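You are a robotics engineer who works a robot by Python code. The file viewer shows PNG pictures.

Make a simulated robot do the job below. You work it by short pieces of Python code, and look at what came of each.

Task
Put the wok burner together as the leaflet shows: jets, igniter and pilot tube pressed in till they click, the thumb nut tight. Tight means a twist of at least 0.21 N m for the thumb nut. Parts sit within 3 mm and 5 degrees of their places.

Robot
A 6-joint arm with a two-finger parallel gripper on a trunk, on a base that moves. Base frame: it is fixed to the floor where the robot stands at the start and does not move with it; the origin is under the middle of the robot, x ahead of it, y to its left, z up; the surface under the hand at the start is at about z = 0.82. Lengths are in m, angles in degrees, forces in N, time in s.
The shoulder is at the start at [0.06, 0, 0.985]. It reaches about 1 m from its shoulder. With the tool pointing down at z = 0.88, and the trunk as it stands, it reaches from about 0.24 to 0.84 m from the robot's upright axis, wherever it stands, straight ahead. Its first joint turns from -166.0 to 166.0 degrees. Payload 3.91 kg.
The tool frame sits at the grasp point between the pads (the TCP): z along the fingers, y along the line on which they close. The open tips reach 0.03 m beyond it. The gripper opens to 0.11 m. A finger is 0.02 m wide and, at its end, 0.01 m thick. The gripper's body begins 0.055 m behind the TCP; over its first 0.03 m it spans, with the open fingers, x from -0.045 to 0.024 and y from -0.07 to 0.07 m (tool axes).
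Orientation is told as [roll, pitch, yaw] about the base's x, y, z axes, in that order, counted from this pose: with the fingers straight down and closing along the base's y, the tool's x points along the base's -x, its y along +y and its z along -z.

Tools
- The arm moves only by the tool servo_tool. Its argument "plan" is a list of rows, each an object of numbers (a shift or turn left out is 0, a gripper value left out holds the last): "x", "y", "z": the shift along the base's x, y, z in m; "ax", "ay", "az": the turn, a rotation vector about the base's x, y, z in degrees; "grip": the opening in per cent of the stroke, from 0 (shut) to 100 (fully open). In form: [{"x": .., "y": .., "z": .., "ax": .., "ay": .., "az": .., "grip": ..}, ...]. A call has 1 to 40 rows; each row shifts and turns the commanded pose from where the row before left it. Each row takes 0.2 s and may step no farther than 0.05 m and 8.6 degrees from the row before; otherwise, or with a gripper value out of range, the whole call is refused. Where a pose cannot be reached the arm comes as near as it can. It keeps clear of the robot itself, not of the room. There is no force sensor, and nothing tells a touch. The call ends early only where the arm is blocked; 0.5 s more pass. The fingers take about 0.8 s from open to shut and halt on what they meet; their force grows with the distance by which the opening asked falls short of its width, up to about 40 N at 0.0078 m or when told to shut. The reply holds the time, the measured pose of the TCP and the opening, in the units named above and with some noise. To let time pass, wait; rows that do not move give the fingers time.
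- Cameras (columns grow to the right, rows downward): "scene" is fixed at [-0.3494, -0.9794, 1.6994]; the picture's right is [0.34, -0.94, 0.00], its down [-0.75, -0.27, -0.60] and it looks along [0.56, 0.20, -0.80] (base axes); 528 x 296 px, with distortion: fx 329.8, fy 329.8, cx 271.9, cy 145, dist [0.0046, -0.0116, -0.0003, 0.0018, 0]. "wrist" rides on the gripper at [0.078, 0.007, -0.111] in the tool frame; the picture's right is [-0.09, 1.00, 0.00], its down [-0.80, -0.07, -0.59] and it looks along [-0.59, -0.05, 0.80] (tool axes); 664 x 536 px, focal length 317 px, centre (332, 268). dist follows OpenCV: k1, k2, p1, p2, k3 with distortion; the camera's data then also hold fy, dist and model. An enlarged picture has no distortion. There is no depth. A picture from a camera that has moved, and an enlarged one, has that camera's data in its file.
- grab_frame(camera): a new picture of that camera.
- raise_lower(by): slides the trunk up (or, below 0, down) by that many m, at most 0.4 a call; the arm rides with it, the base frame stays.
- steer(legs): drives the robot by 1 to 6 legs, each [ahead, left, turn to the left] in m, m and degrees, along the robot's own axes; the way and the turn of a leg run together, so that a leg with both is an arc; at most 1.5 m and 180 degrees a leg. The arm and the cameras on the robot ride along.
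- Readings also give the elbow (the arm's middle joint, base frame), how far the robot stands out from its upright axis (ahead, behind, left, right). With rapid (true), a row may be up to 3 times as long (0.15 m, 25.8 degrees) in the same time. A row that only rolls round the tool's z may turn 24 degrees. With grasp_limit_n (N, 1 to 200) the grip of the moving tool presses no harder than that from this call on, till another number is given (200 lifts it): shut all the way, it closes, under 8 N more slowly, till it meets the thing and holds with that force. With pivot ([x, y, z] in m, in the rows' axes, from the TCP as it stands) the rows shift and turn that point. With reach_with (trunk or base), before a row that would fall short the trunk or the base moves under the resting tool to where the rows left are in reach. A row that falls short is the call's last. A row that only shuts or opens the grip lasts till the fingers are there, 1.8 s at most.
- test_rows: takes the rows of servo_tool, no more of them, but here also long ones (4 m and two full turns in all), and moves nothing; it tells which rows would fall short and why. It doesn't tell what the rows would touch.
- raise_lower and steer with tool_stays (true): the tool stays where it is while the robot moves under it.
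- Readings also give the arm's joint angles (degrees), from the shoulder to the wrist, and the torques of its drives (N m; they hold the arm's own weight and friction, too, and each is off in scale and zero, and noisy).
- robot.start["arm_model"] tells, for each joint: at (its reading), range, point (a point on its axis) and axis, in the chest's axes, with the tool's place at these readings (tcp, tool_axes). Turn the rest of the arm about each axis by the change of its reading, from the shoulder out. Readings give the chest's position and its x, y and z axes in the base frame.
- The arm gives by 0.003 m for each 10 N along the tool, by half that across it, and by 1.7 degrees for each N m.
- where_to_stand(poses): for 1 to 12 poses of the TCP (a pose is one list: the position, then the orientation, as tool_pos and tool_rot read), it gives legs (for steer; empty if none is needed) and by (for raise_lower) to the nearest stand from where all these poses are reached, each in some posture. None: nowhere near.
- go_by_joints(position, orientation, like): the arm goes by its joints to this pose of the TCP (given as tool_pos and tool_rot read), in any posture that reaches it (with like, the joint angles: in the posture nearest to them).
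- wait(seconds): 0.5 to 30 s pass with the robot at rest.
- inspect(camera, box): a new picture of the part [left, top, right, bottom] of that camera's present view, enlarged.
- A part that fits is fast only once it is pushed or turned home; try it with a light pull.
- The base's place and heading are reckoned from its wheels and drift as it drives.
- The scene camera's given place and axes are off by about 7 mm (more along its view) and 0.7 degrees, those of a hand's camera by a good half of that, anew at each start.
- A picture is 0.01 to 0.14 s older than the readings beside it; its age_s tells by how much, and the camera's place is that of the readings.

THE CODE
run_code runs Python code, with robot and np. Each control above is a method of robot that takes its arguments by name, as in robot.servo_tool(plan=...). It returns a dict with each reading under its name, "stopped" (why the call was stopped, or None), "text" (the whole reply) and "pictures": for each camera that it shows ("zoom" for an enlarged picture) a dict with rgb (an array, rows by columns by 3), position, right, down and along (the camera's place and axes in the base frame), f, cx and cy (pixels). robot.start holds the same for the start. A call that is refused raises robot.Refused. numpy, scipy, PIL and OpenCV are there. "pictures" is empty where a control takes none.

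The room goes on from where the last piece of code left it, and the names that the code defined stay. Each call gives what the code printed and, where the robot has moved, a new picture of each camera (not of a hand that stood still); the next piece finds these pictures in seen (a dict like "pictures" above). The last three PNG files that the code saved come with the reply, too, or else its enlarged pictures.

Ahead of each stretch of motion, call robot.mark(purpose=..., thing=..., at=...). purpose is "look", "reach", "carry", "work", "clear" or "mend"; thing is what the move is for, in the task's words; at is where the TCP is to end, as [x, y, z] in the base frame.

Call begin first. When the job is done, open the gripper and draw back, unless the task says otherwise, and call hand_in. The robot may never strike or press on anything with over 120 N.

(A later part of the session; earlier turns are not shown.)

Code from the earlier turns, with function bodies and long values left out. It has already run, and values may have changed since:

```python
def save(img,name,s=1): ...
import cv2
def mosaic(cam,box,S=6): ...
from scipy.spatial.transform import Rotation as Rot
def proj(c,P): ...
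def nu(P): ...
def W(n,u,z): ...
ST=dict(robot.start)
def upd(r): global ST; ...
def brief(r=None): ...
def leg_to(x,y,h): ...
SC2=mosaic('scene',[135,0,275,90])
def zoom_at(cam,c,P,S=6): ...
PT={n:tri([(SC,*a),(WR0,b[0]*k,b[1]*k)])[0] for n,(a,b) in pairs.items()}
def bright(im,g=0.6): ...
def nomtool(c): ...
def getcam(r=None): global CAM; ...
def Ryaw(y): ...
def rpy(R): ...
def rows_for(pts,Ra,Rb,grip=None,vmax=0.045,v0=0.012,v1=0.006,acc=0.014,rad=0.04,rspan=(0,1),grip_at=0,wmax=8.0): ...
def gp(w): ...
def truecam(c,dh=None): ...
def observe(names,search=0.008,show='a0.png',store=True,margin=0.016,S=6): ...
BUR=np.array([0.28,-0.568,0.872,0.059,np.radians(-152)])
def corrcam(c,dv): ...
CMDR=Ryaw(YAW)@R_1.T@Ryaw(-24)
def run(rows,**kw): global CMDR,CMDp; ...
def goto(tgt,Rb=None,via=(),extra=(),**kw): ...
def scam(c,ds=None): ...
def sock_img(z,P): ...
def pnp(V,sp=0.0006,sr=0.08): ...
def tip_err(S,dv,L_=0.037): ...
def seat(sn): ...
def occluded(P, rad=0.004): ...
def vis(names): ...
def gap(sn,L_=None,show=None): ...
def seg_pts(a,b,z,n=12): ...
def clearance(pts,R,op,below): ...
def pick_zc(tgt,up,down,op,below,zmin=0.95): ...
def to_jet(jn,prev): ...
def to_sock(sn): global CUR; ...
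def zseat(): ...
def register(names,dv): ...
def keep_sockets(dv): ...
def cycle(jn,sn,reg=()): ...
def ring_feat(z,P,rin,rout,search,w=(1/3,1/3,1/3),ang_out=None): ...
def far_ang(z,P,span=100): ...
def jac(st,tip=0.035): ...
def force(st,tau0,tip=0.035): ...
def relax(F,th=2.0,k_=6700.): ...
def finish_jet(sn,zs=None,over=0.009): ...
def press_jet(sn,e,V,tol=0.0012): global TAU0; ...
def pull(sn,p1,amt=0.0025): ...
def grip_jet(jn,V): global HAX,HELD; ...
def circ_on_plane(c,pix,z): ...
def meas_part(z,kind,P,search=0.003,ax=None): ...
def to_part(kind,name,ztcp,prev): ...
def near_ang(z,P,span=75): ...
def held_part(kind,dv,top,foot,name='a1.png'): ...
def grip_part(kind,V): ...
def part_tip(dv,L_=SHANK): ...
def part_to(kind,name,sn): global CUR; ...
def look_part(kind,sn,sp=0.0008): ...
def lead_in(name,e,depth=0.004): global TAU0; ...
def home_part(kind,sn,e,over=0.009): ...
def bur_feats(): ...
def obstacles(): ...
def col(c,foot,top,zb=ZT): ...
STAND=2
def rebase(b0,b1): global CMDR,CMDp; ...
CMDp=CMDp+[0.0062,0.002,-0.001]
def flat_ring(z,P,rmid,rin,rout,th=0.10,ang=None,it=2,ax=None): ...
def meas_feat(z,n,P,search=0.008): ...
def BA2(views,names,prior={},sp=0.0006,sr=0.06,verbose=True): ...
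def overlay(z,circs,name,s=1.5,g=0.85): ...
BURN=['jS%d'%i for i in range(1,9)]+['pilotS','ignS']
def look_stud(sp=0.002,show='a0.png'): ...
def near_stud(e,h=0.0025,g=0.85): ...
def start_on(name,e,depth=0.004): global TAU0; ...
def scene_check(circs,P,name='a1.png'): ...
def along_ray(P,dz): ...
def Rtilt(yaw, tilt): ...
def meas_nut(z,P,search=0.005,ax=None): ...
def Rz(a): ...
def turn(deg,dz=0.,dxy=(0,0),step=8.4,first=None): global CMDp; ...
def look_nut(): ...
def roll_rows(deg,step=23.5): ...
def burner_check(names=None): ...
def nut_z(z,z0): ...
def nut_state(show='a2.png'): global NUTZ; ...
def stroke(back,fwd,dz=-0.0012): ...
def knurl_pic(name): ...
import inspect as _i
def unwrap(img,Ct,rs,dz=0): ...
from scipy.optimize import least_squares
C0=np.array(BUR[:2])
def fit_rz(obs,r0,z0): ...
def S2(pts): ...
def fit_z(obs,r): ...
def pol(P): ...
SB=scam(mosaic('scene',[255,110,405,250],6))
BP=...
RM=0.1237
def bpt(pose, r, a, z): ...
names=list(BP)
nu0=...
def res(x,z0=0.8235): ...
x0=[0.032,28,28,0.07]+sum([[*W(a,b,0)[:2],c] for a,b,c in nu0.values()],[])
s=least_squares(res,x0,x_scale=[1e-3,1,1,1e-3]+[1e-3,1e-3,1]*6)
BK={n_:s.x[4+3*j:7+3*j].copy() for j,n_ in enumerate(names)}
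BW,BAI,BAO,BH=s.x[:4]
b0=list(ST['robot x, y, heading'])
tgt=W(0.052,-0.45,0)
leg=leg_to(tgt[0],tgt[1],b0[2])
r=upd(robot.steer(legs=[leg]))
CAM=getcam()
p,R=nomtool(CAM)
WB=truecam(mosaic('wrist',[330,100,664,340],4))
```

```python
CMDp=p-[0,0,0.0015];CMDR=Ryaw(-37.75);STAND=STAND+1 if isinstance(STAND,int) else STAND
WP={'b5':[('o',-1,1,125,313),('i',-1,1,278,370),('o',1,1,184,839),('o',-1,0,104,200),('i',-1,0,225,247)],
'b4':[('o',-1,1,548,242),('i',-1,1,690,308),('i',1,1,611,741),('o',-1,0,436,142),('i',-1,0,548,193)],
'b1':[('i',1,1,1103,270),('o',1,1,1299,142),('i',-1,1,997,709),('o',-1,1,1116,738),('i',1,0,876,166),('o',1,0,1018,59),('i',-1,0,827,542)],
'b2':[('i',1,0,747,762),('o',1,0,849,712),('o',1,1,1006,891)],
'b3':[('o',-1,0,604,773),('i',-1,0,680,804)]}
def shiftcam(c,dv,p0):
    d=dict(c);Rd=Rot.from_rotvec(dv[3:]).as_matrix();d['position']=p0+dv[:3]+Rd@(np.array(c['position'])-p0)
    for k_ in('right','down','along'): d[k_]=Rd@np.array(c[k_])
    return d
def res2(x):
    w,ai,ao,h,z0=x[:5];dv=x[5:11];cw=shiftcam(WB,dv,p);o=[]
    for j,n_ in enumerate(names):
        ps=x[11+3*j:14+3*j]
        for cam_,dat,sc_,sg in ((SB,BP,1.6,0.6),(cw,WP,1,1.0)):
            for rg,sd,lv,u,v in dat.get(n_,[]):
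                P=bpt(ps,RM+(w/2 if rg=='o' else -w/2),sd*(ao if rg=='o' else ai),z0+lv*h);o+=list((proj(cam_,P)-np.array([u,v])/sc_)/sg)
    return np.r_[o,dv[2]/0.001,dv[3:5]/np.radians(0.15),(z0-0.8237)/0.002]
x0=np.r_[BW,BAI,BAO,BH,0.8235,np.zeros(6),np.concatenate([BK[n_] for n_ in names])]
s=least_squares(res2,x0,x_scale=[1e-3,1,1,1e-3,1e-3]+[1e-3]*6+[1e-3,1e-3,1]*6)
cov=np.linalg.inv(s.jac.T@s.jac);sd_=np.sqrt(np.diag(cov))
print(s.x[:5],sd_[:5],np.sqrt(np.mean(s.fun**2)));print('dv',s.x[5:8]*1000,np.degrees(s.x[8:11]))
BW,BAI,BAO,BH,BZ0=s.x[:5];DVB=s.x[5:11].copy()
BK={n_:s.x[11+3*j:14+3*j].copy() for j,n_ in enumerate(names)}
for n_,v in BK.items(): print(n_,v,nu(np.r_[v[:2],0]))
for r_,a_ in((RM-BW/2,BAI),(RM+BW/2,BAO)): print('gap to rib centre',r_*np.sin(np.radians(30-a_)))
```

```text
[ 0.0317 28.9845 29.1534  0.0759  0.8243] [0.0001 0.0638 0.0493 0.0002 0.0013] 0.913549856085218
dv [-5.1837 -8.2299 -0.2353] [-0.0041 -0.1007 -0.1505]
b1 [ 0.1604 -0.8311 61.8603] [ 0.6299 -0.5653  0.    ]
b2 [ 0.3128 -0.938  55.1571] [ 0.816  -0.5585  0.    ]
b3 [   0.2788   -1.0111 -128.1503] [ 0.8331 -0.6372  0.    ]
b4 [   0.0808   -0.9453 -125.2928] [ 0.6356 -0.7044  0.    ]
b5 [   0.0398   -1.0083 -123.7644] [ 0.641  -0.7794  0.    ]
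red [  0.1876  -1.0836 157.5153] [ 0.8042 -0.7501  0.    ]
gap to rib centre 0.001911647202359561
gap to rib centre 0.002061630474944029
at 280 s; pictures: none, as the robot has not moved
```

```python
PT_W={k:np.array(v).copy() for k,v in PT.items()};BK_W={k:v.copy() for k,v in BK.items()};C0_W=C0.copy();BUR_W=np.array(BUR).copy()
PREF=p.copy();DXY=np.r_[DVB[:2],0];DYAW=np.degrees(DVB[5])
def w2r(P):
    P=np.array(P,float);return PREF+Rot.from_euler('z',-DYAW,degrees=True).apply(P-PREF-DXY)
def scam2(c):
    d=scam(c);d['position']=w2r(d['position'])
    for k_ in('right','down','along'): d[k_]=Rot.from_euler('z',-DYAW,degrees=True).apply(np.array(d[k_]))
    return d
for k in PT: PT[k]=w2r(PT_W[k])
for k in BK: BK[k]=np.r_[w2r(np.r_[BK_W[k][:2],0])[:2],BK_W[k][2]-DYAW]
C0=w2r(np.r_[C0_W,0])[:2];RIB=-129.65-DYAW
print(C0,PT['stud'],RIB,BK)
RI,RO=RM-BW/2,RM+BW/2
def dirv(a): return np.array([np.cos(np.radians(a)),np.sin(np.radians(a)),0])
def bloc(r,a,z): return np.array([r*np.cos(np.radians(a))-RM,r*np.sin(np.radians(a)),z])   # brick frame: origin at mid foot, x along the bulge
NA,NZ=14.3,0.0465
def brick_edges(red=False):
    E=[]
    def line(A,B,n,tag):
        for t in np.linspace(0.15,0.85,n): E.append((A+(B-A)*t,(B-A)/np.linalg.norm(B-A),tag))
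    def arc(r,a0,a1,z,n,tag):
        for a in np.linspace(a0,a1,n): E.append((bloc(r,a,z),np.array([-np.sin(np.radians(a)),np.cos(np.radians(a)),0]),tag))
    for r,A in((RI,BAI),(RO,BAO)):
        arc(r,-A+2,A-2,0,16,'foot')
        if red:
            arc(r,-A+2,-NA-2,BH,5,'top');arc(r,NA+2,A-2,BH,5,'top');arc(r,-NA+2,NA-2,NZ-0.0008,8,'top')
        else: arc(r,-A+2,A-2,BH,20,'top')
        for s_ in(1,-1): line(bloc(r,s_*A,0),bloc(r,s_*A,BH),8,'vert')
    for s_ in(1,-1):
        line(bloc(RI,s_*BAI,BH),bloc(RO,s_*BAO,BH),8,'end');line(bloc(RI,s_*BAI,0),bloc(RO,s_*BAO,0),6,'footend')
        if red: line(bloc(RI,s_*NA,BH),bloc(RO,s_*NA,BH),5,'end')
    return np.array([e[0] for e in E]),np.array([e[1] for e in E]),[e[2] for e in E]
def in_brick(Q,red,m=0.0006):
    r=np.hypot(Q[...,0]+RM,Q[...,1]);a=np.abs(np.degrees(np.arctan2(Q[...,1],Q[...,0]+RM)))
    ins=(r>RI+m)&(r<RO-m)&(a<29.07-np.degrees(m/RM))&(Q[...,2]>m)&(Q[...,2]<BH)
    if red: ins&=~((a<NA+0.3)&(Q[...,2]>NZ-0.0015))
    return ins
def bpose(b,z=None): return np.array([b[0],b[1],BZ0 if z is None else z]),Rot.from_euler('z',b[2],degrees=True).as_matrix()
def hidden(cpos,Pw,pose,red):
    o,Rb=pose;t=np.r_[np.linspace(0.002,0.03,40),np.linspace(0.031,0.22,120)];d=cpos-Pw;d/=np.linalg.norm(d,axis=1)[:,None]
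    Q=((Pw[:,None]+t[None,:,None]*d[:,None])-o)@Rb
    return in_brick(Q,red).any(1)
def fit_brick(c,pose,red=False,others=(),search=(0.004,0.002,0.001),sig=(0.01,0.01,0.001,0.2,0.2,5),show='fb.png',tags=None,s_show=1,mask=True):
    L,T,tg=brick_edges(red);o0,R0=pose;x=np.zeros(6);cp=np.array(c['position'])
    img=cv2.GaussianBlur(np.sqrt(c['rgb'].astype(np.float32)),(0,0),1.0);H_,W_=img.shape[:2]
    def ps(x): return o0+x[:3],Rot.from_rotvec(x[3:]).as_matrix()@R0
    sg=np.r_[sig[:3],np.radians(sig[3:])]
    for sr in search:
        o,Rb=ps(x);Pw=o+L@Rb.T;ok=~hidden(cp,Pw,(o,Rb),red)
        for ot,rd in others: ok&=~hidden(cp,Pw,ot,rd)
        if tags: ok&=np.array([t in tags for t in tg])
        if mask: ok&=np.array([not occluded(P,0.002) for P in Pw])
        uv=proj(c,Pw);tv=proj(c,Pw+1e-3*T@Rb.T)-uv;tl=np.linalg.norm(tv,axis=1);tv/=tl[:,None];nv=np.c_[-tv[:,1],tv[:,0]]
        dep=(Pw-cp)@c['along'];ppm=c['f']/dep;M=[]
        for i in np.nonzero(ok&(dep>0.02))[0]:
            n=int(sr*ppm[i])+3;s_=np.arange(-n,n+1);k_=np.linspace(-1,1,7)*min(6,tl[i]*1.5)
            G=(uv[i]+s_[:,None,None]*nv[i]+k_[None,:,None]*tv[i]).astype(np.float32)-0.5
            if G.min()<2 or G[...,0].max()>W_-3 or G[...,1].max()>H_-3: continue
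            pr=cv2.remap(img,G[...,0],G[...,1],cv2.INTER_LINEAR).mean(1);g=np.linalg.norm(np.gradient(pr,axis=0),axis=1)
            j=2+np.argmax(g[2:-2])
            if g[j]<0.12: continue
            dd=0.5*(g[j-1]-g[j+1])/(g[j-1]-2*g[j]+g[j+1]) if g[j]>max(g[j-1],g[j+1]) else 0
            M.append((i,uv[i]+(s_[j]+dd)*nv[i]))
        I=np.array([m[0] for m in M]);Q=np.array([m[1] for m in M])
        def f(x):
            o,Rb=ps(x);return np.r_[((proj(c,o+L[I]@Rb.T)-Q)*nv[I]).sum(1)/ppm[I]/0.0003,x/sg]
        s=least_squares(f,x,x_scale=0.001,loss='cauchy' if sr<0.003 else 'soft_l1',f_scale=1.0);x=s.x
    o,Rb=ps(x);e=s.fun[:-6]*0.3;sd=np.sqrt(np.diag(np.linalg.inv(s.jac.T@s.jac)))
    if show:
        im=bright(c['rgb'],0.8).copy()
        for u_,q_,e_ in zip(proj(c,o+L[I]@Rb.T),Q,e):
            cv2.circle(im,(int(u_[0]),int(u_[1])),2,(255,0,255) if abs(e_)<0.5 else (0,255,255),-1)
        save(im,show,s_show)
    print('  brick fit n',len(I),'inl',int((np.abs(e)<0.5).sum()),'med',np.median(np.abs(e)).round(3),'d',(x[:3]*1000).round(2),np.degrees(x[3:]).round(2),'sd',(sd[:3]*1000).round(2),np.degrees(sd[3:]).round(2))
    return o,Rb
for n_ in('b1','b4','b5'): fit_brick(WB,bpose(BK[n_]),others=[(bpose(BK[m]),False) for m in('b1','b4','b5') if m!=n_],show='fb.png' if n_=='b4' else None)
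def grasp_pose(b,sgn,zt,off=0):
    # off: degrees along the arc
    P=bpt(b,RM,off,zt);Rg=Ryaw(b[2]+off+sgn*90);return P+Rg[:,0]*0.0008,Rg
P,Rg=grasp_pose(BK['red'],+1,BZ0+NZ+0.006);print(P,rpy(Rg))
rows=rows_for([CMDp,P+[0,0,0.1]],CMDR,Rg)+rows_for([P+[0,0,0.1],P],Rg,Rg);print(robot.test_rows(plan=rows)['text'])
```

```text
[ 0.2924 -0.5588] [ 0.2924 -0.5588  0.9302] -129.49949477623704 {'b1': array([ 0.1652, -0.8223, 62.0108]), 'b2': array([ 0.3178, -0.9289, 55.3076]), 'b3': array([   0.2841,   -1.0021, -127.9998]), 'b4': array([   0.0859,   -0.9368, -125.1423]), 'b5': array([   0.0451,   -0.9999, -123.6139]), 'red': array([  0.193 ,  -1.0748, 157.6658])}
  brick fit n 102 inl 102 med 0.124 d [-1.65 -0.73  1.15] [0.02 0.07 0.14] sd [0.37 0.1  0.31] [0.12 0.11 0.13]
  brick fit n 73 inl 72 med 0.126 d [-0.59 -0.04  0.64] [-0.03  0.29  0.21] sd [0.24 0.1  0.44] [0.11 0.16 0.12]
  brick fit n 68 inl 65 med 0.064 d [-0.73  0.04  0.93] [-0.13  0.2   0.01] sd [0.19 0.13 0.29] [0.1  0.14 0.1 ]
[ 0.1933 -1.074   0.8768] [   0.        0.     -112.3342]
every row is in reach
at 280 s; pictures: scene, wrist, fb.png
```

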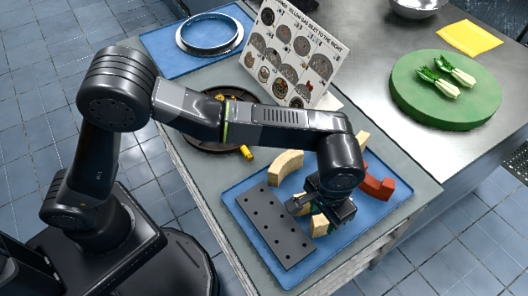

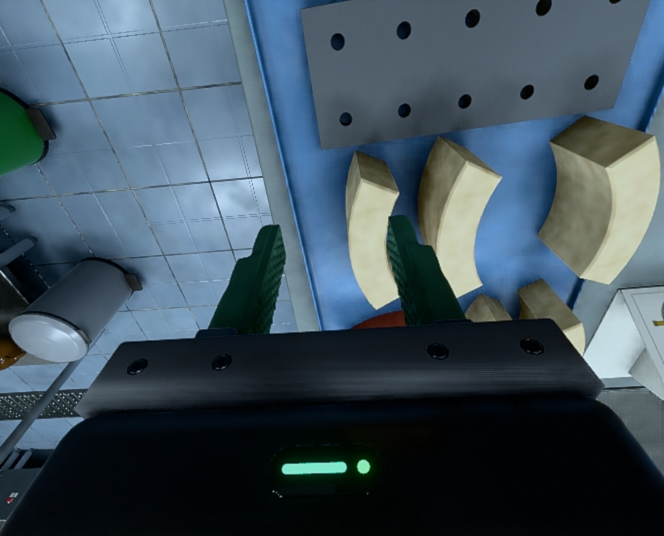

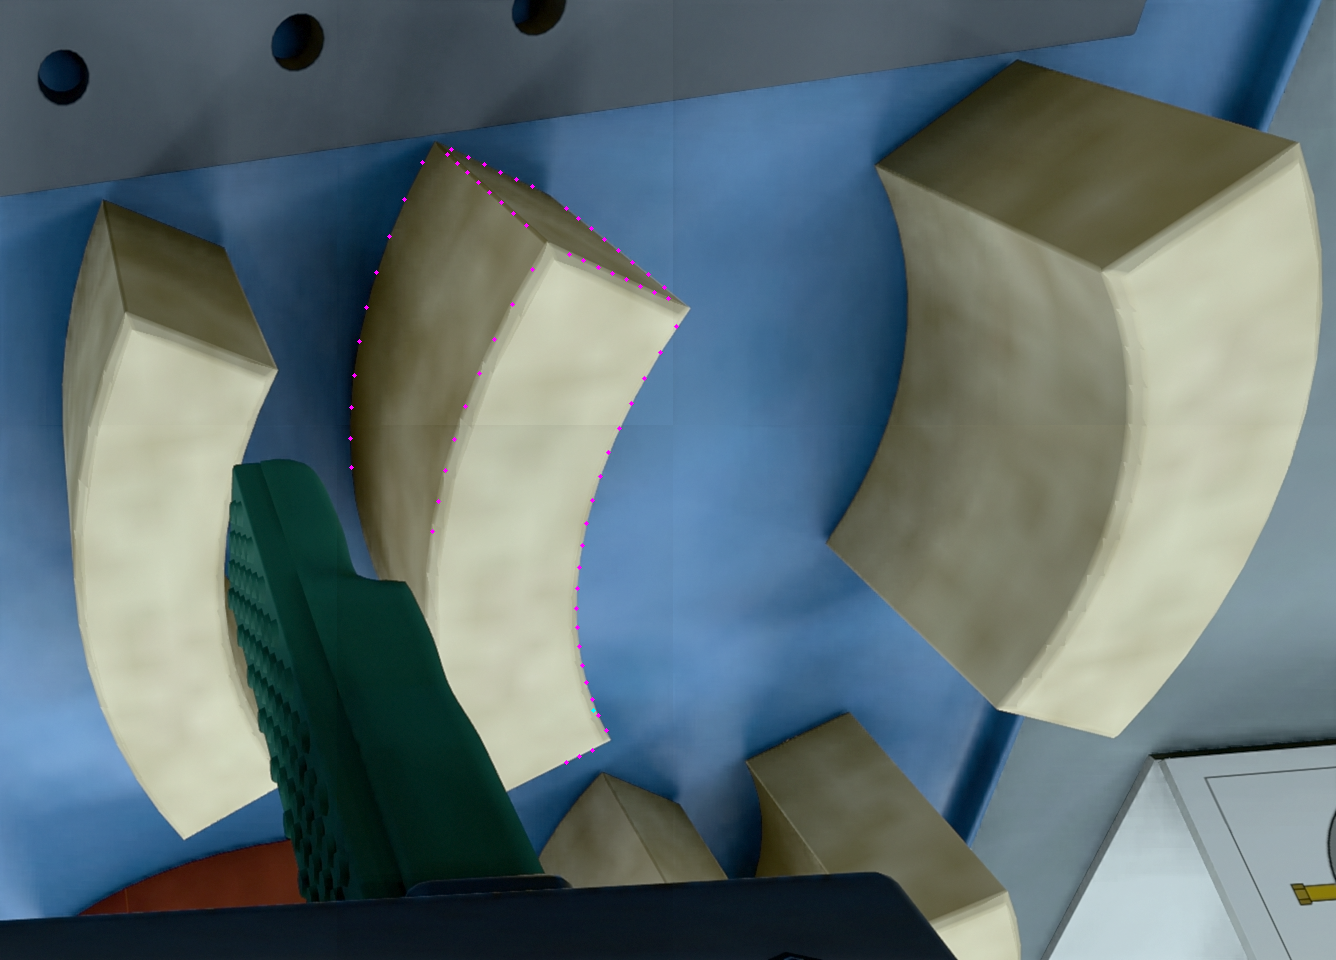

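```python
LF=mosaic('scene',[235,0,345,125],6)
im=cv2.resize(LF['rgb'],None,fx=2,fy=2,interpolation=cv2.INTER_CUBIC);save(im,'lf.png')
import os;print([f for f in os.listdir('.') if f.endswith('.png')], os.getcwd())
```

```text
['a1.png', 'wb.png', 'a2.png', 'leaf.png', 'sc.png', 'wm.png', 'a0.png', 'wr0.png', 'k.png', 'sm.png', 'lf.png', 'sb.png', 'fb.png'] /workdir/runs/start0
at 280 s; pictures: lf.png
```

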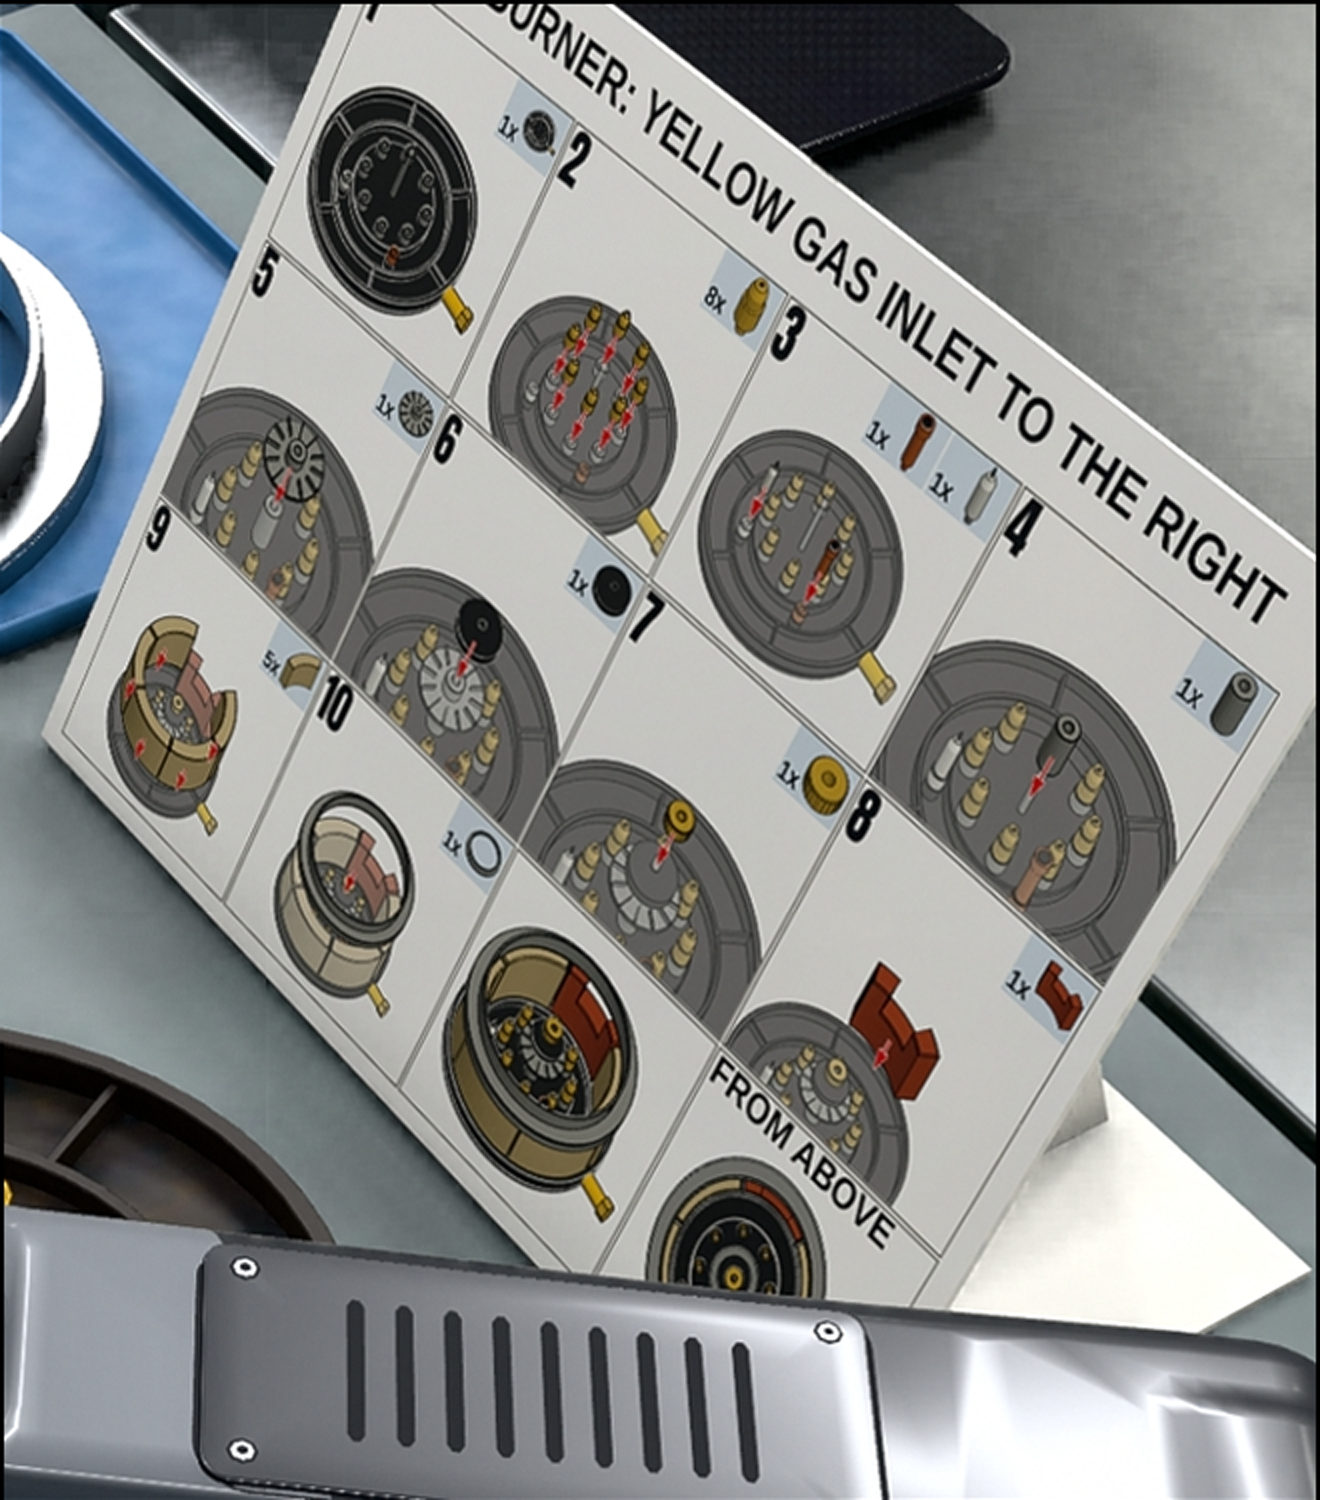

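```python
def wmos(pose,S=3,pad=25):
    L,T,tg=brick_edges();uv=proj(truecam(CAM),pose[0]+L@pose[1].T)
    x0,y0=np.floor(np.maximum(uv.min(0)-pad,0));x1,y1=np.ceil(np.minimum(uv.max(0)+pad,[664,350]))
    x1=max(x1,min(664,x0+664/S));x0=min(x0,np.floor(x1-664/S));y1=max(y1,y0+536/S)
    return truecam(mosaic('wrist',[int(x0),int(y0),int(np.ceil(x1)),int(np.ceil(y1))],S))
def in_tool(pose):
    p,R=nomtool(CAM);o=R.T@(pose[0]-p);Rb=R.T@pose[1];return o,Rb
def show_tool(o,Rb):
    sg=np.sign(Rb[1,0]);Rn=np.array([[0,sg,0],[sg,0,0],[0,0,-1.]])
    print('  brick foot in tool',(o*1000).round(2),'rot',Rot.from_matrix(Rb@Rn.T).as_rotvec(degrees=True).round(2))
PG,RG=grasp_pose(BK['red'],+1,BZ0+NZ+0.006)
robot.mark(purpose='reach',thing='red notched brick',at=[float(v) for v in PG])
goto(PG-[0,0,0.001],RG,via=[np.array([*PG[:2],1.0])],rad=0.05,rspan=(0,0.62))
pose=fit_brick(wmos(bpose(BK['red'])),bpose(BK['red']),red=True,sig=(0.01,0.01,0.002,0.3,0.3,5));show_tool(*in_tool(pose))
```

```text
[18 rows t=284.2] cmd [ 0.1933 -1.074   0.8758] meas-cmd [ 0.1 -0.4  1.2] [-0.1  0.5  1.7] rot [0.1  0.   0.01] open 0.0528 tau [0.09, -32.17, -0.71, -9.31, -0.76, 0.08, -0.1]
  brick fit n 68 inl 53 med 0.133 d [-0.33 -1.44  1.75] [ 0.15 -0.03  0.42] sd [0.11 0.19 0.43] [0.18 0.12 0.12]
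  brick foot in tool [-1.97  0.04 50.91] rot [-0.01  0.05 -0.42]
at 284 s; pictures: scene, wrist, fb.png
```

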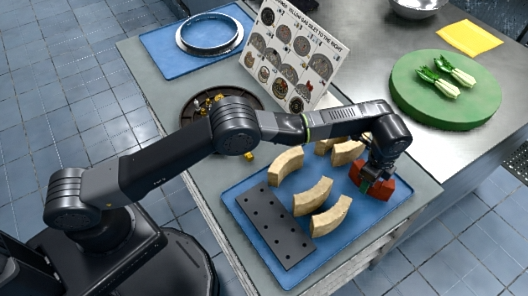

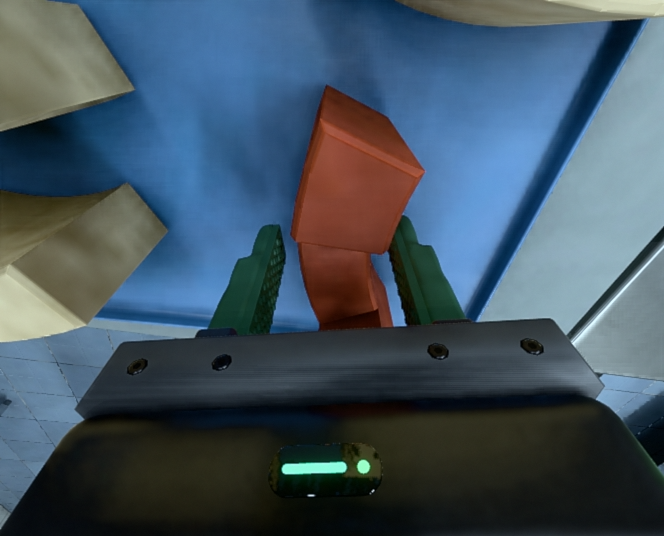

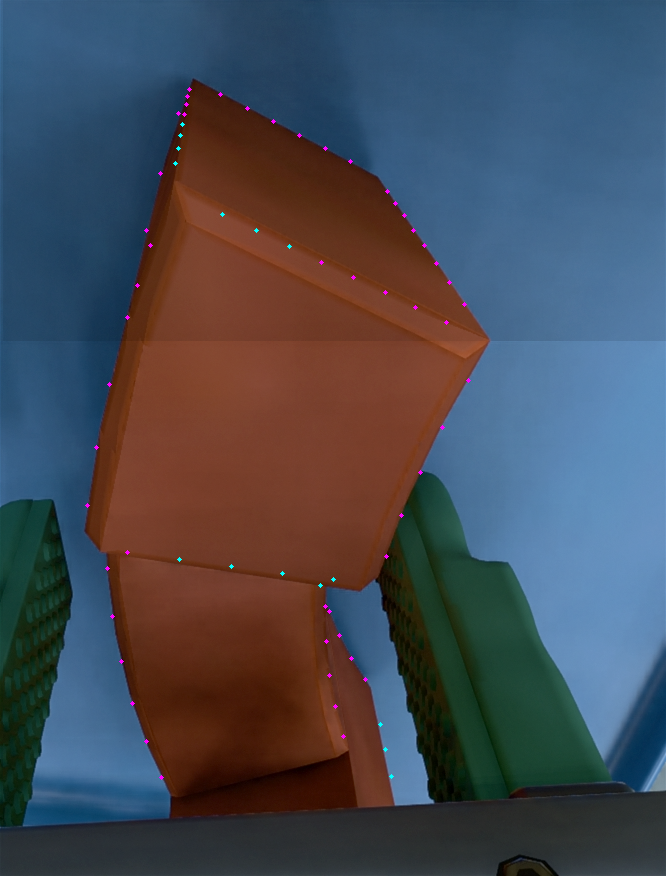

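```python
run([dict(grip=0)])
ZB=wmos(pose,4,15)
pose=fit_brick(ZB,pose,red=True,sig=(0.01,0.01,0.002,0.3,0.3,5),tags=('foot','vert','footend','top'),search=(0.002,0.001,0.0007));show_tool(*in_tool(pose))
```

```text
[1 rows t=285.6] cmd [ 0.1933 -1.074   0.8758] meas-cmd [-0.2 -0.5  1.4] [ 0.6 -0.3  1.8] rot [ 0.2  -0.03  0.06] open 0.0329 tau [-0.11, -34.84, -0.6, -9.77, -0.74, 0.15, -0.15]
  brick fit n 37 inl 37 med 0.067 d [-0.7   0.23  0.13] [-0.06  0.    0.6 ] sd [0.21 0.22 0.47] [0.18 0.18 0.22]
  brick foot in tool [-1.97 -0.46 51.04] rot [-0.04 -0.1  -0.96]
at 286 s; pictures: scene, wrist, fb.png
```

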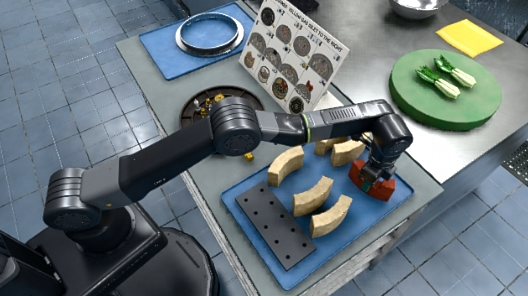

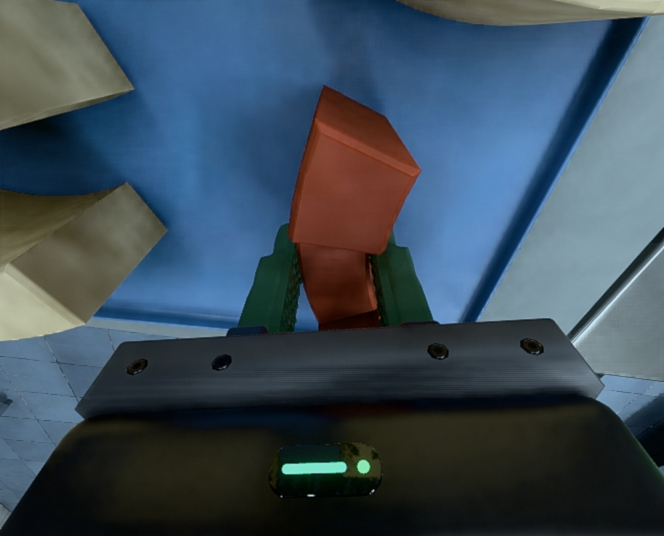

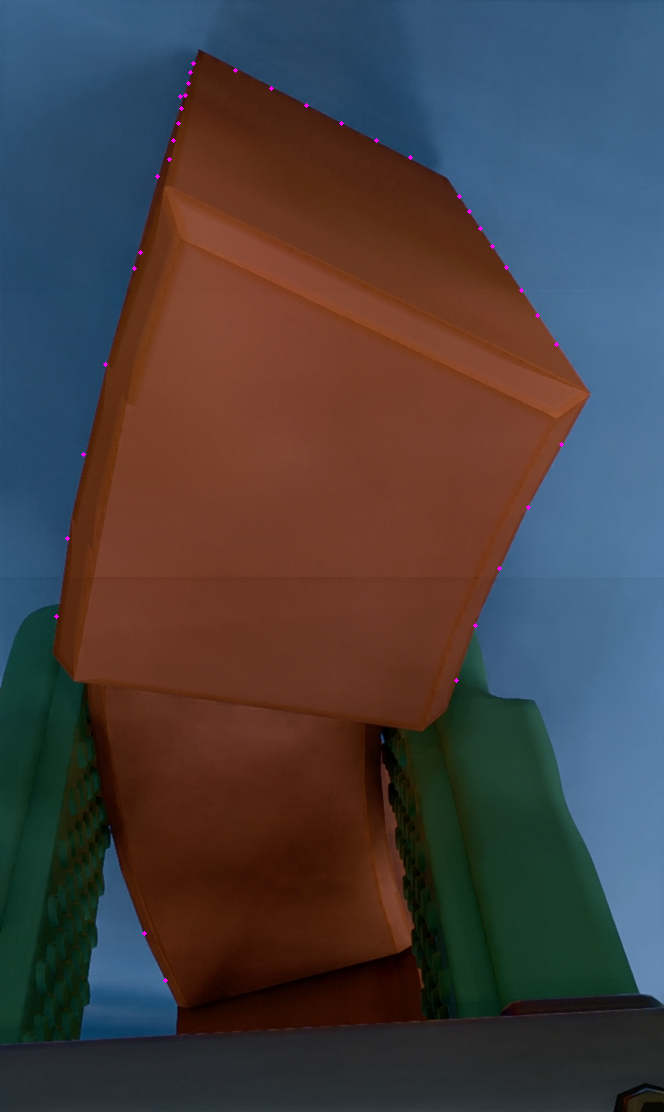

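```python
HB=in_tool(pose);HB=(np.array([HB[0][0],HB[0][1],0.0525]),HB[1])
def tool_for(HB,ang,zf,dr=0.0006,level=False):
    o=np.r_[C0,0]+(RM+dr)*dirv(ang)+[0,0,zf];Rb=Rz(ang) if False else Rot.from_euler('z',ang,degrees=True).as_matrix()
    R=Rb@HB[1].T
    if not level: R=Ryaw(rpy(R)[2])
    return o-R@HB[0],R
ANG=RIB+90
PH,RH=tool_for(HB,ANG,0.858);print(PH,rpy(RH),nu(PH))
via=[np.array([*CMDp[:2],0.99]),W(0.715,-0.52,0.99)+[0.004,0.009,0],np.array([*PH[:2],0.975])]
rows=rows_for([CMDp,*via,PH-[0,0,0.001]],CMDR,RH,rad=[0.035,0.1,0.045],rspan=(0.13,0.86),wmax=8.4,v0=0.008,v1=0.005);print(len(rows),robot.test_rows(plan=rows)['text'])
robot.mark(purpose='carry',thing='red notched brick',at=[float(v) for v in tool_for(HB,ANG,0.835)[0]])
run(rows)
V=observe(vis(BURN),search=0.005);pnp(V,sp=0.003,sr=0.3)
```

```text
[ 0.3866 -0.6391  0.9105] [ 0.      0.     49.5361] [ 0.6942 -0.2756  0.9105]
31 every row is in reach
[31 rows t=293.0] cmd [ 0.3866 -0.6391  0.9095] meas-cmd [ 0.2 -0.7  2. ] [-0.4 -1.3  2. ] rot [-0.17  0.24 -0.26] open 0.0329 tau [0.79, -28.76, -0.69, -8.91, -0.91, -0.02, -0.13]
jS4 True [-0.18 -0.7   0.  ] [2.13] | jS5 True [-0.29 -0.7   0.  ] [2.11] | jS6 True [-0.41 -0.65  0.  ] [2.09] | jS7 True [-0.44 -0.58  0.  ] [2.09] | jS8 True [-0.36 -0.5   0.  ] [2.1] | 
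  pnp n 5 [0.53 0.59 0.15] [-0.01  0.05  0.12] rms mm 0.005
at 293 s; pictures: scene, wrist, a0.png
```

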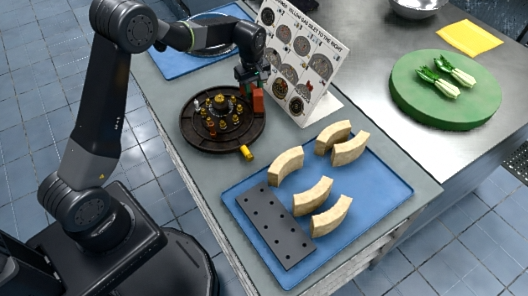

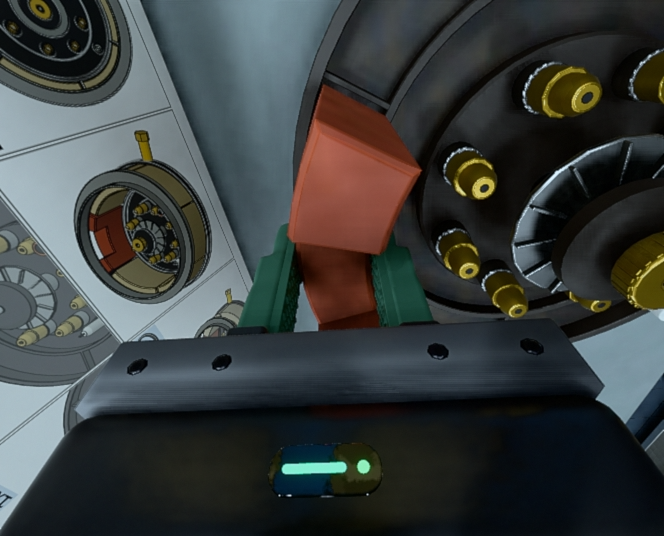

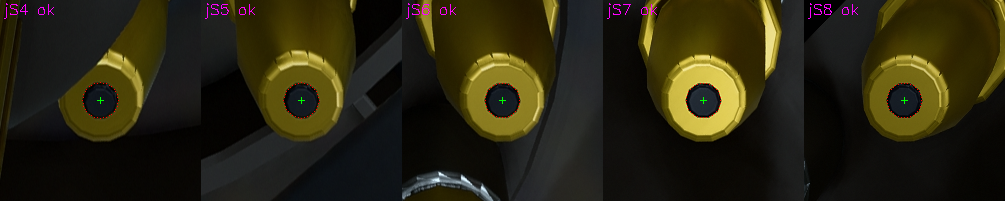

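```python
def held_pose(HB):
    p,R=nomtool(CAM);return p+R@HB[0],R@HB[1]
def brick_vs(pose_true,ang):
    o,Rb=pose_true;Ra=Rot.from_euler('z',ang,degrees=True).as_matrix()
    d=Ra.T@(o-np.r_[C0,0])-[RM,0,0];rv=Rot.from_matrix(Ra.T@Rb).as_rotvec(degrees=True)
    print('  brick vs place: out',round(d[0]*1e3,2),'ccw',round(d[1]*1e3,2),'foot z',round(d[2],4),'rot(rad,tan,z)',rv.round(2));return d,rv
def to_true(pose,dv):
    p,R=nomtool(CAM);Rd=Rot.from_rotvec(dv[3:]).as_matrix();return p+dv[:3]+Rd@(pose[0]-p),Rd@pose[1]
def rib_view(pt,ang,dv,name='rv.png',S=5):
    p,R=nomtool(CAM);sd=np.sign(R[:,0]@dirv(ang+90));a=ang+30*sd
    G=np.r_[C0,0.8434]+RM*dirv(a);z=corrcam(zoom_at('wrist',truecam(CAM),G-0.004*sd*dirv(ang+90),S),dv)
    im=cv2.resize(bright(z['rgb'],0.6),None,fx=1.6,fy=1.6,interpolation=cv2.INTER_CUBIC)
    def dots(Ps,col):
        for u,v in proj(z,np.array(Ps))*1.6: cv2.circle(im,(int(u),int(v)),1,col,-1)
    for s_ in(1,-1): dots([np.r_[C0,0.8434]+r_*dirv(a)+s_*0.00125*dirv(a+90) for r_ in np.linspace(0.1058,0.1415,15)],(0,255,0))
    dots([np.r_[C0,0.8434]+0.1058*dirv(a+t) for t in np.linspace(-15,15,31)],(0,255,0));dots([np.r_[C0,0.8475]+0.1415*dirv(a+t) for t in np.linspace(-15,15,31)],(0,255,0))
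    A,B=[pt[0]+pt[1]@bloc(r_,sd*a_,0) for r_,a_ in((RI,BAI),(RO,BAO))]
    dots([A+(B-A)*t for t in np.linspace(0,1,15)],(255,0,255))
    save(im,name)
def hover_meas(ang,red=False,others=(),refit=True):
    global HB
    V=observe(vis(BURN),search=0.004,show='a0.png');pnp(V,sp=0.003,sr=0.3)
    ps=held_pose(HB)
    if refit:
        ps=fit_brick(wmos(ps,4,15),ps,red=red,sig=(0.003,0.003,0.001,0.3,0.3,2),tags=('foot','vert','footend','top'),search=(0.0015,0.001,0.0007));show_tool(*in_tool(ps))
    pt=to_true(ps,V['dv']);d,rv=brick_vs(pt,ang);rib_view(pt,ang,V['dv']);return V,pt,d,rv
V,pt,d,rv=hover_meas(ANG,True)
```

```text
jS4 True [-0.18 -0.7   0.  ] [2.13] | jS5 True [-0.29 -0.7   0.  ] [2.11] | jS6 True [-0.41 -0.65  0.  ] [2.09] | jS7 True [-0.44 -0.58  0.  ] [2.09] | jS8 True [-0.36 -0.5   0.  ] [2.1] | 
  pnp n 5 [0.53 0.59 0.15] [-0.01  0.05  0.12] rms mm 0.005
  brick fit n 37 inl 37 med 0.07 d [-0.1  -0.09  1.76] [-0.01  0.02  0.08] sd [0.17 0.25 0.5 ] [0.19 0.18 0.22]
  brick foot in tool [-1.82 -0.45 50.74] rot [-0.05 -0.08 -1.05]
  brick vs place: out 1.15 ccw -0.08 foot z 0.8609 rot(rad,tan,z) [-0.24  0.16 -0.05]
at 293 s; pictures: a0.png, fb.png, rv.png
```

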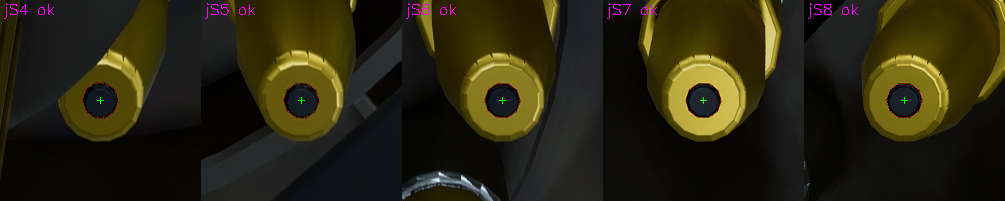

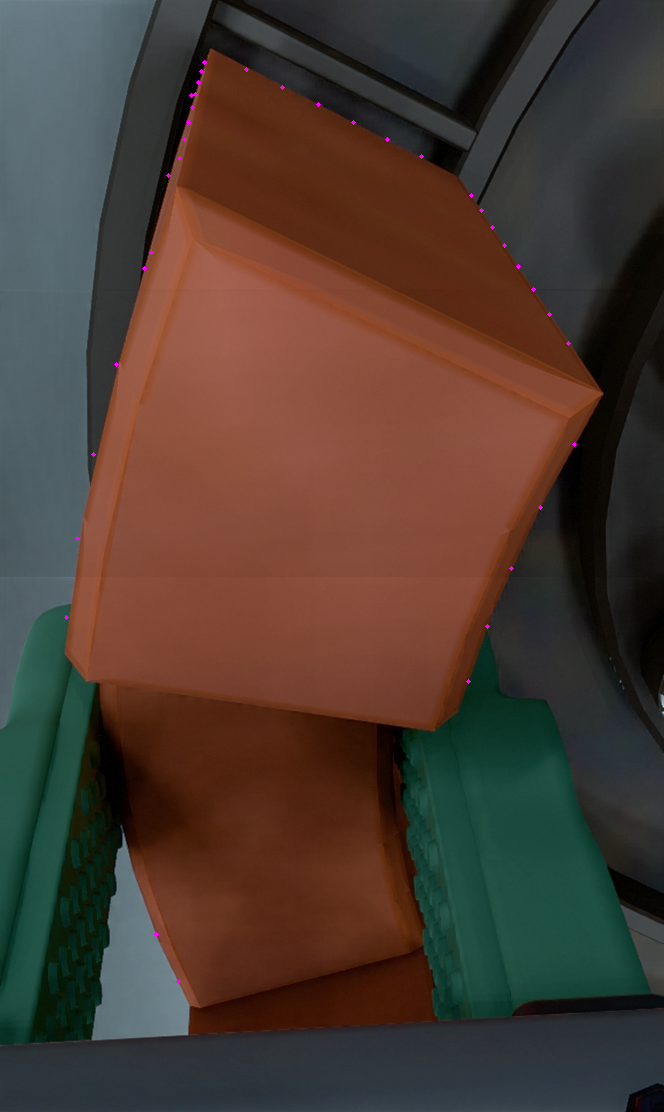

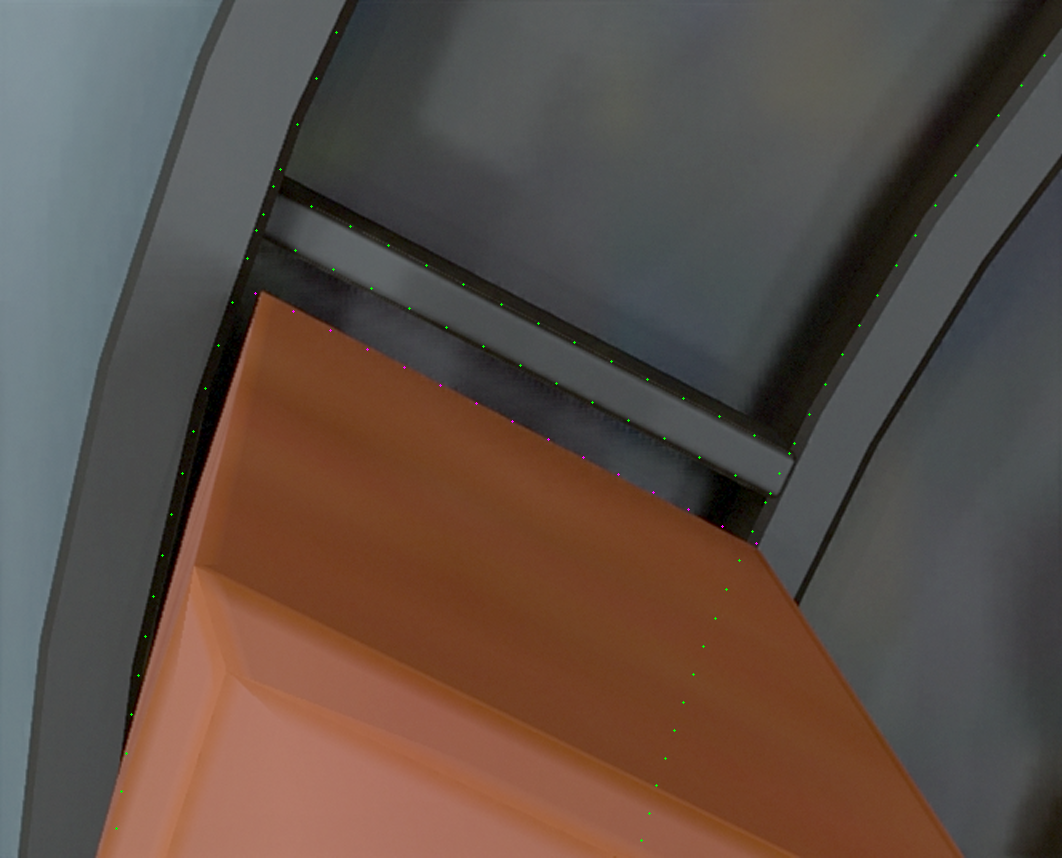

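```python
def lower(d,rv,ang,zf=0.8350,dr=0.0005):
    Ra=Rot.from_euler('z',ang,degrees=True).as_matrix();c=Ra@np.array([dr-d[0],-d[1],0]);dz=zf-d[2]
    w=np.array([0.14,0.2,0.2,0.18,0.14,0.09,0.05]);cw=np.array([0.7,0.3,0,0,0,0,0])
    rows=[dict(x=float(c[0]*b),y=float(c[1]*b),z=float(dz*a),az=float(-rv[2]*b)) for a,b in zip(w,cw)]
    return run(rows)
TAU0=np.array(ST['joint torques'])
lower(d,rv,ANG)
print('force',force(ST,TAU0,0.05).round(1))
V,pt,d,rv=hover_meas(ANG,True)
```

```text
[7 rows t=294.6] cmd [ 0.3862 -0.6386  0.8836] meas-cmd [ 0.7 -0.7  5.1] [-0.1 -2.   5.1] rot [-0.19  0.13  0.29] open 0.0329 tau [0.15, -22.57, -0.58, -6.1, -0.18, 0.25, -0.18]
force [ 0.6 -1.1  9.1]
jS4 False [5.61 3.33 0.  ] [1.93] | jS6 True [-0.48  0.14  0.  ] [2.11] | jS7 True [-0.5   0.14  0.  ] [2.1] | jS8 True [-0.49  0.17  0.  ] [2.11] | 
  pnp n 3 [ 0.51 -0.13  0.01] [-0.01  0.01  0.03] rms mm 0.004
  brick fit n 37 inl 31 med 0.088 d [-0.19 -0.51  1.43] [-0.34  0.11  0.03] sd [0.19 0.35 0.53] [0.27 0.22 0.24]
  brick foot in tool [-1.44 -0.64 51.07] rot [ 0.1   0.22 -1.  ]
  brick vs place: out 1.57 ccw -0.49 foot z 0.8376 rot(rad,tan,z) [-0.46 -0.12  0.41]
at 295 s; pictures: scene, wrist, a0.png, fb.png, rv.png
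```

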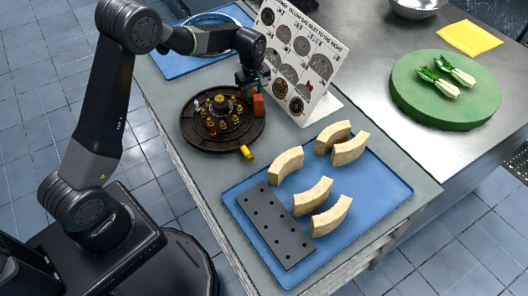

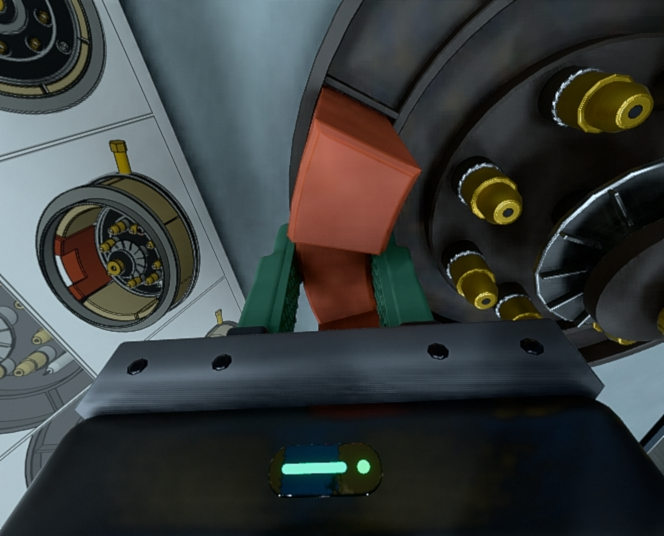

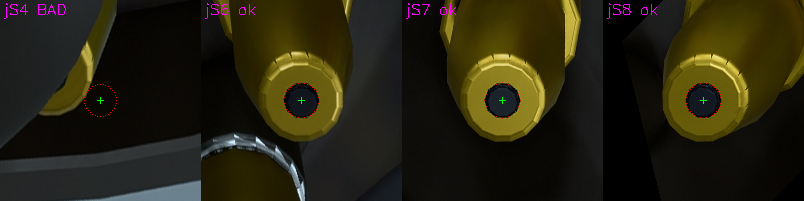

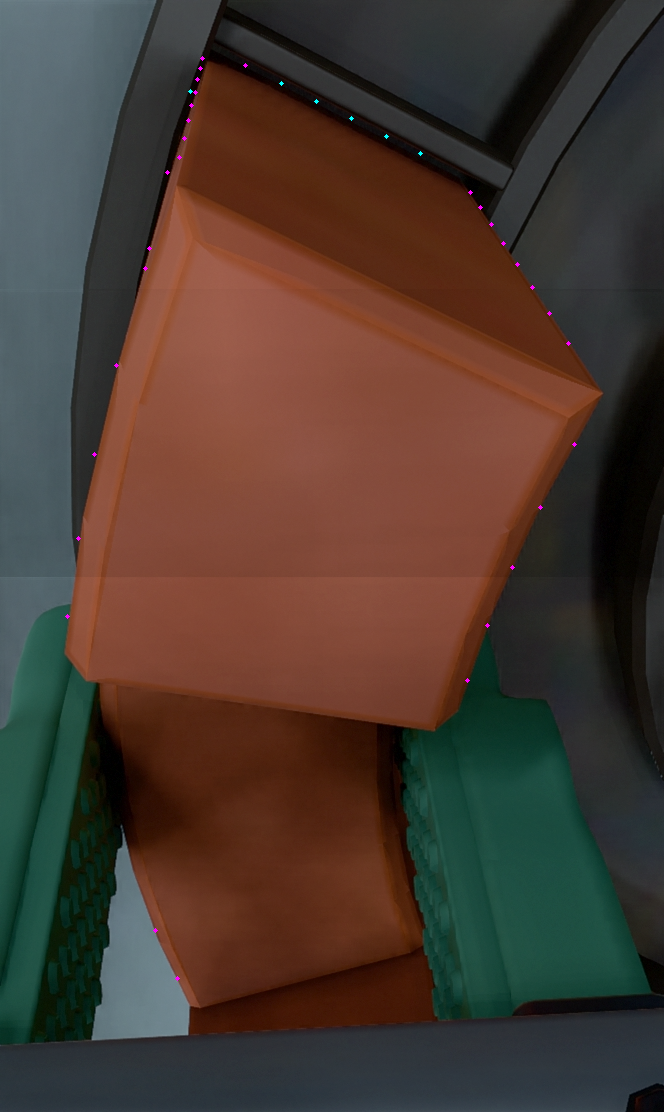

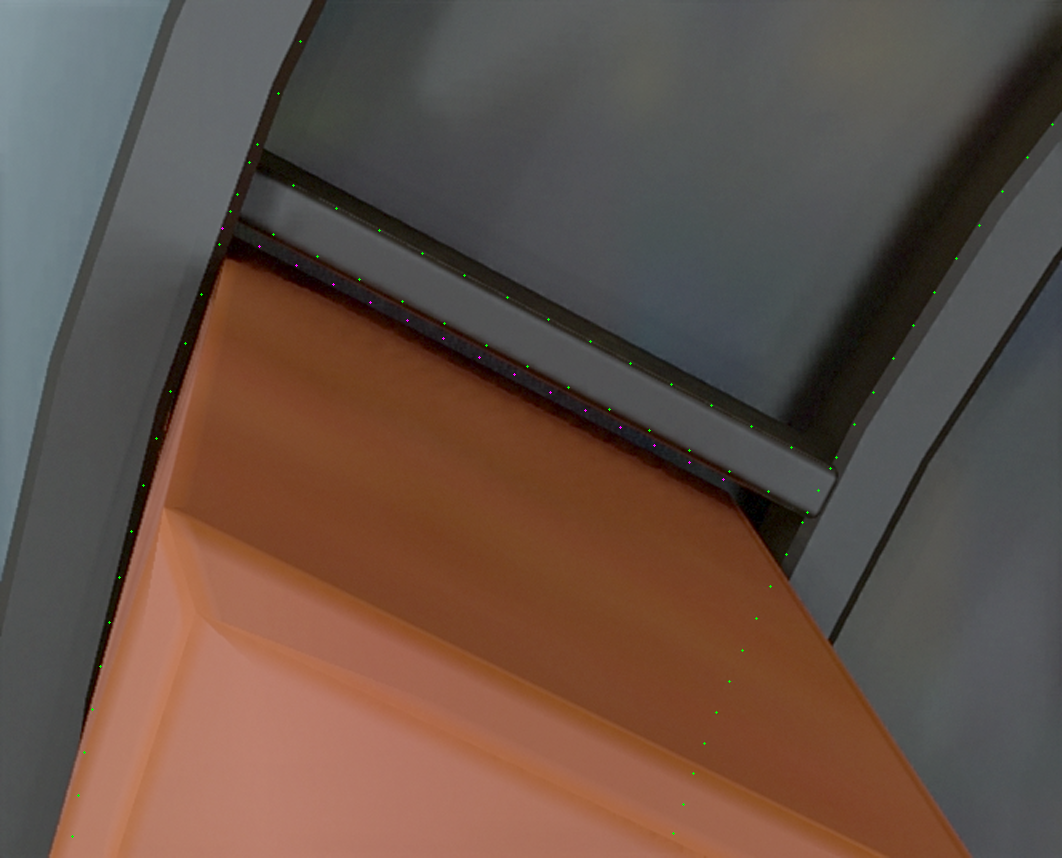

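```python
c=scam(SC2);Pc=W(0.744,0.16,0.84);u,v=proj(c,Pc);print(u,v,SC2['rgb'].shape)
x0,y0=int(max(0,u-260)),int(max(0,v-190));crop=SC2['rgb'][y0:y0+380,x0:x0+520];print(x0,y0)
save(cv2.resize(crop,None,fx=2.8,fy=2.8,interpolation=cv2.INTER_CUBIC),'ring.png')
LW=mosaic('wrist',[0,0,230,350],4);save(np.ascontiguousarray(np.rot90(bright(LW['rgb'],0.8),-1)),'lf.png')
```

```text
446.8672619025999 209.37694652661708 (540, 840, 3)
186 19
at 295 s; pictures: ring.png, lf.png
```

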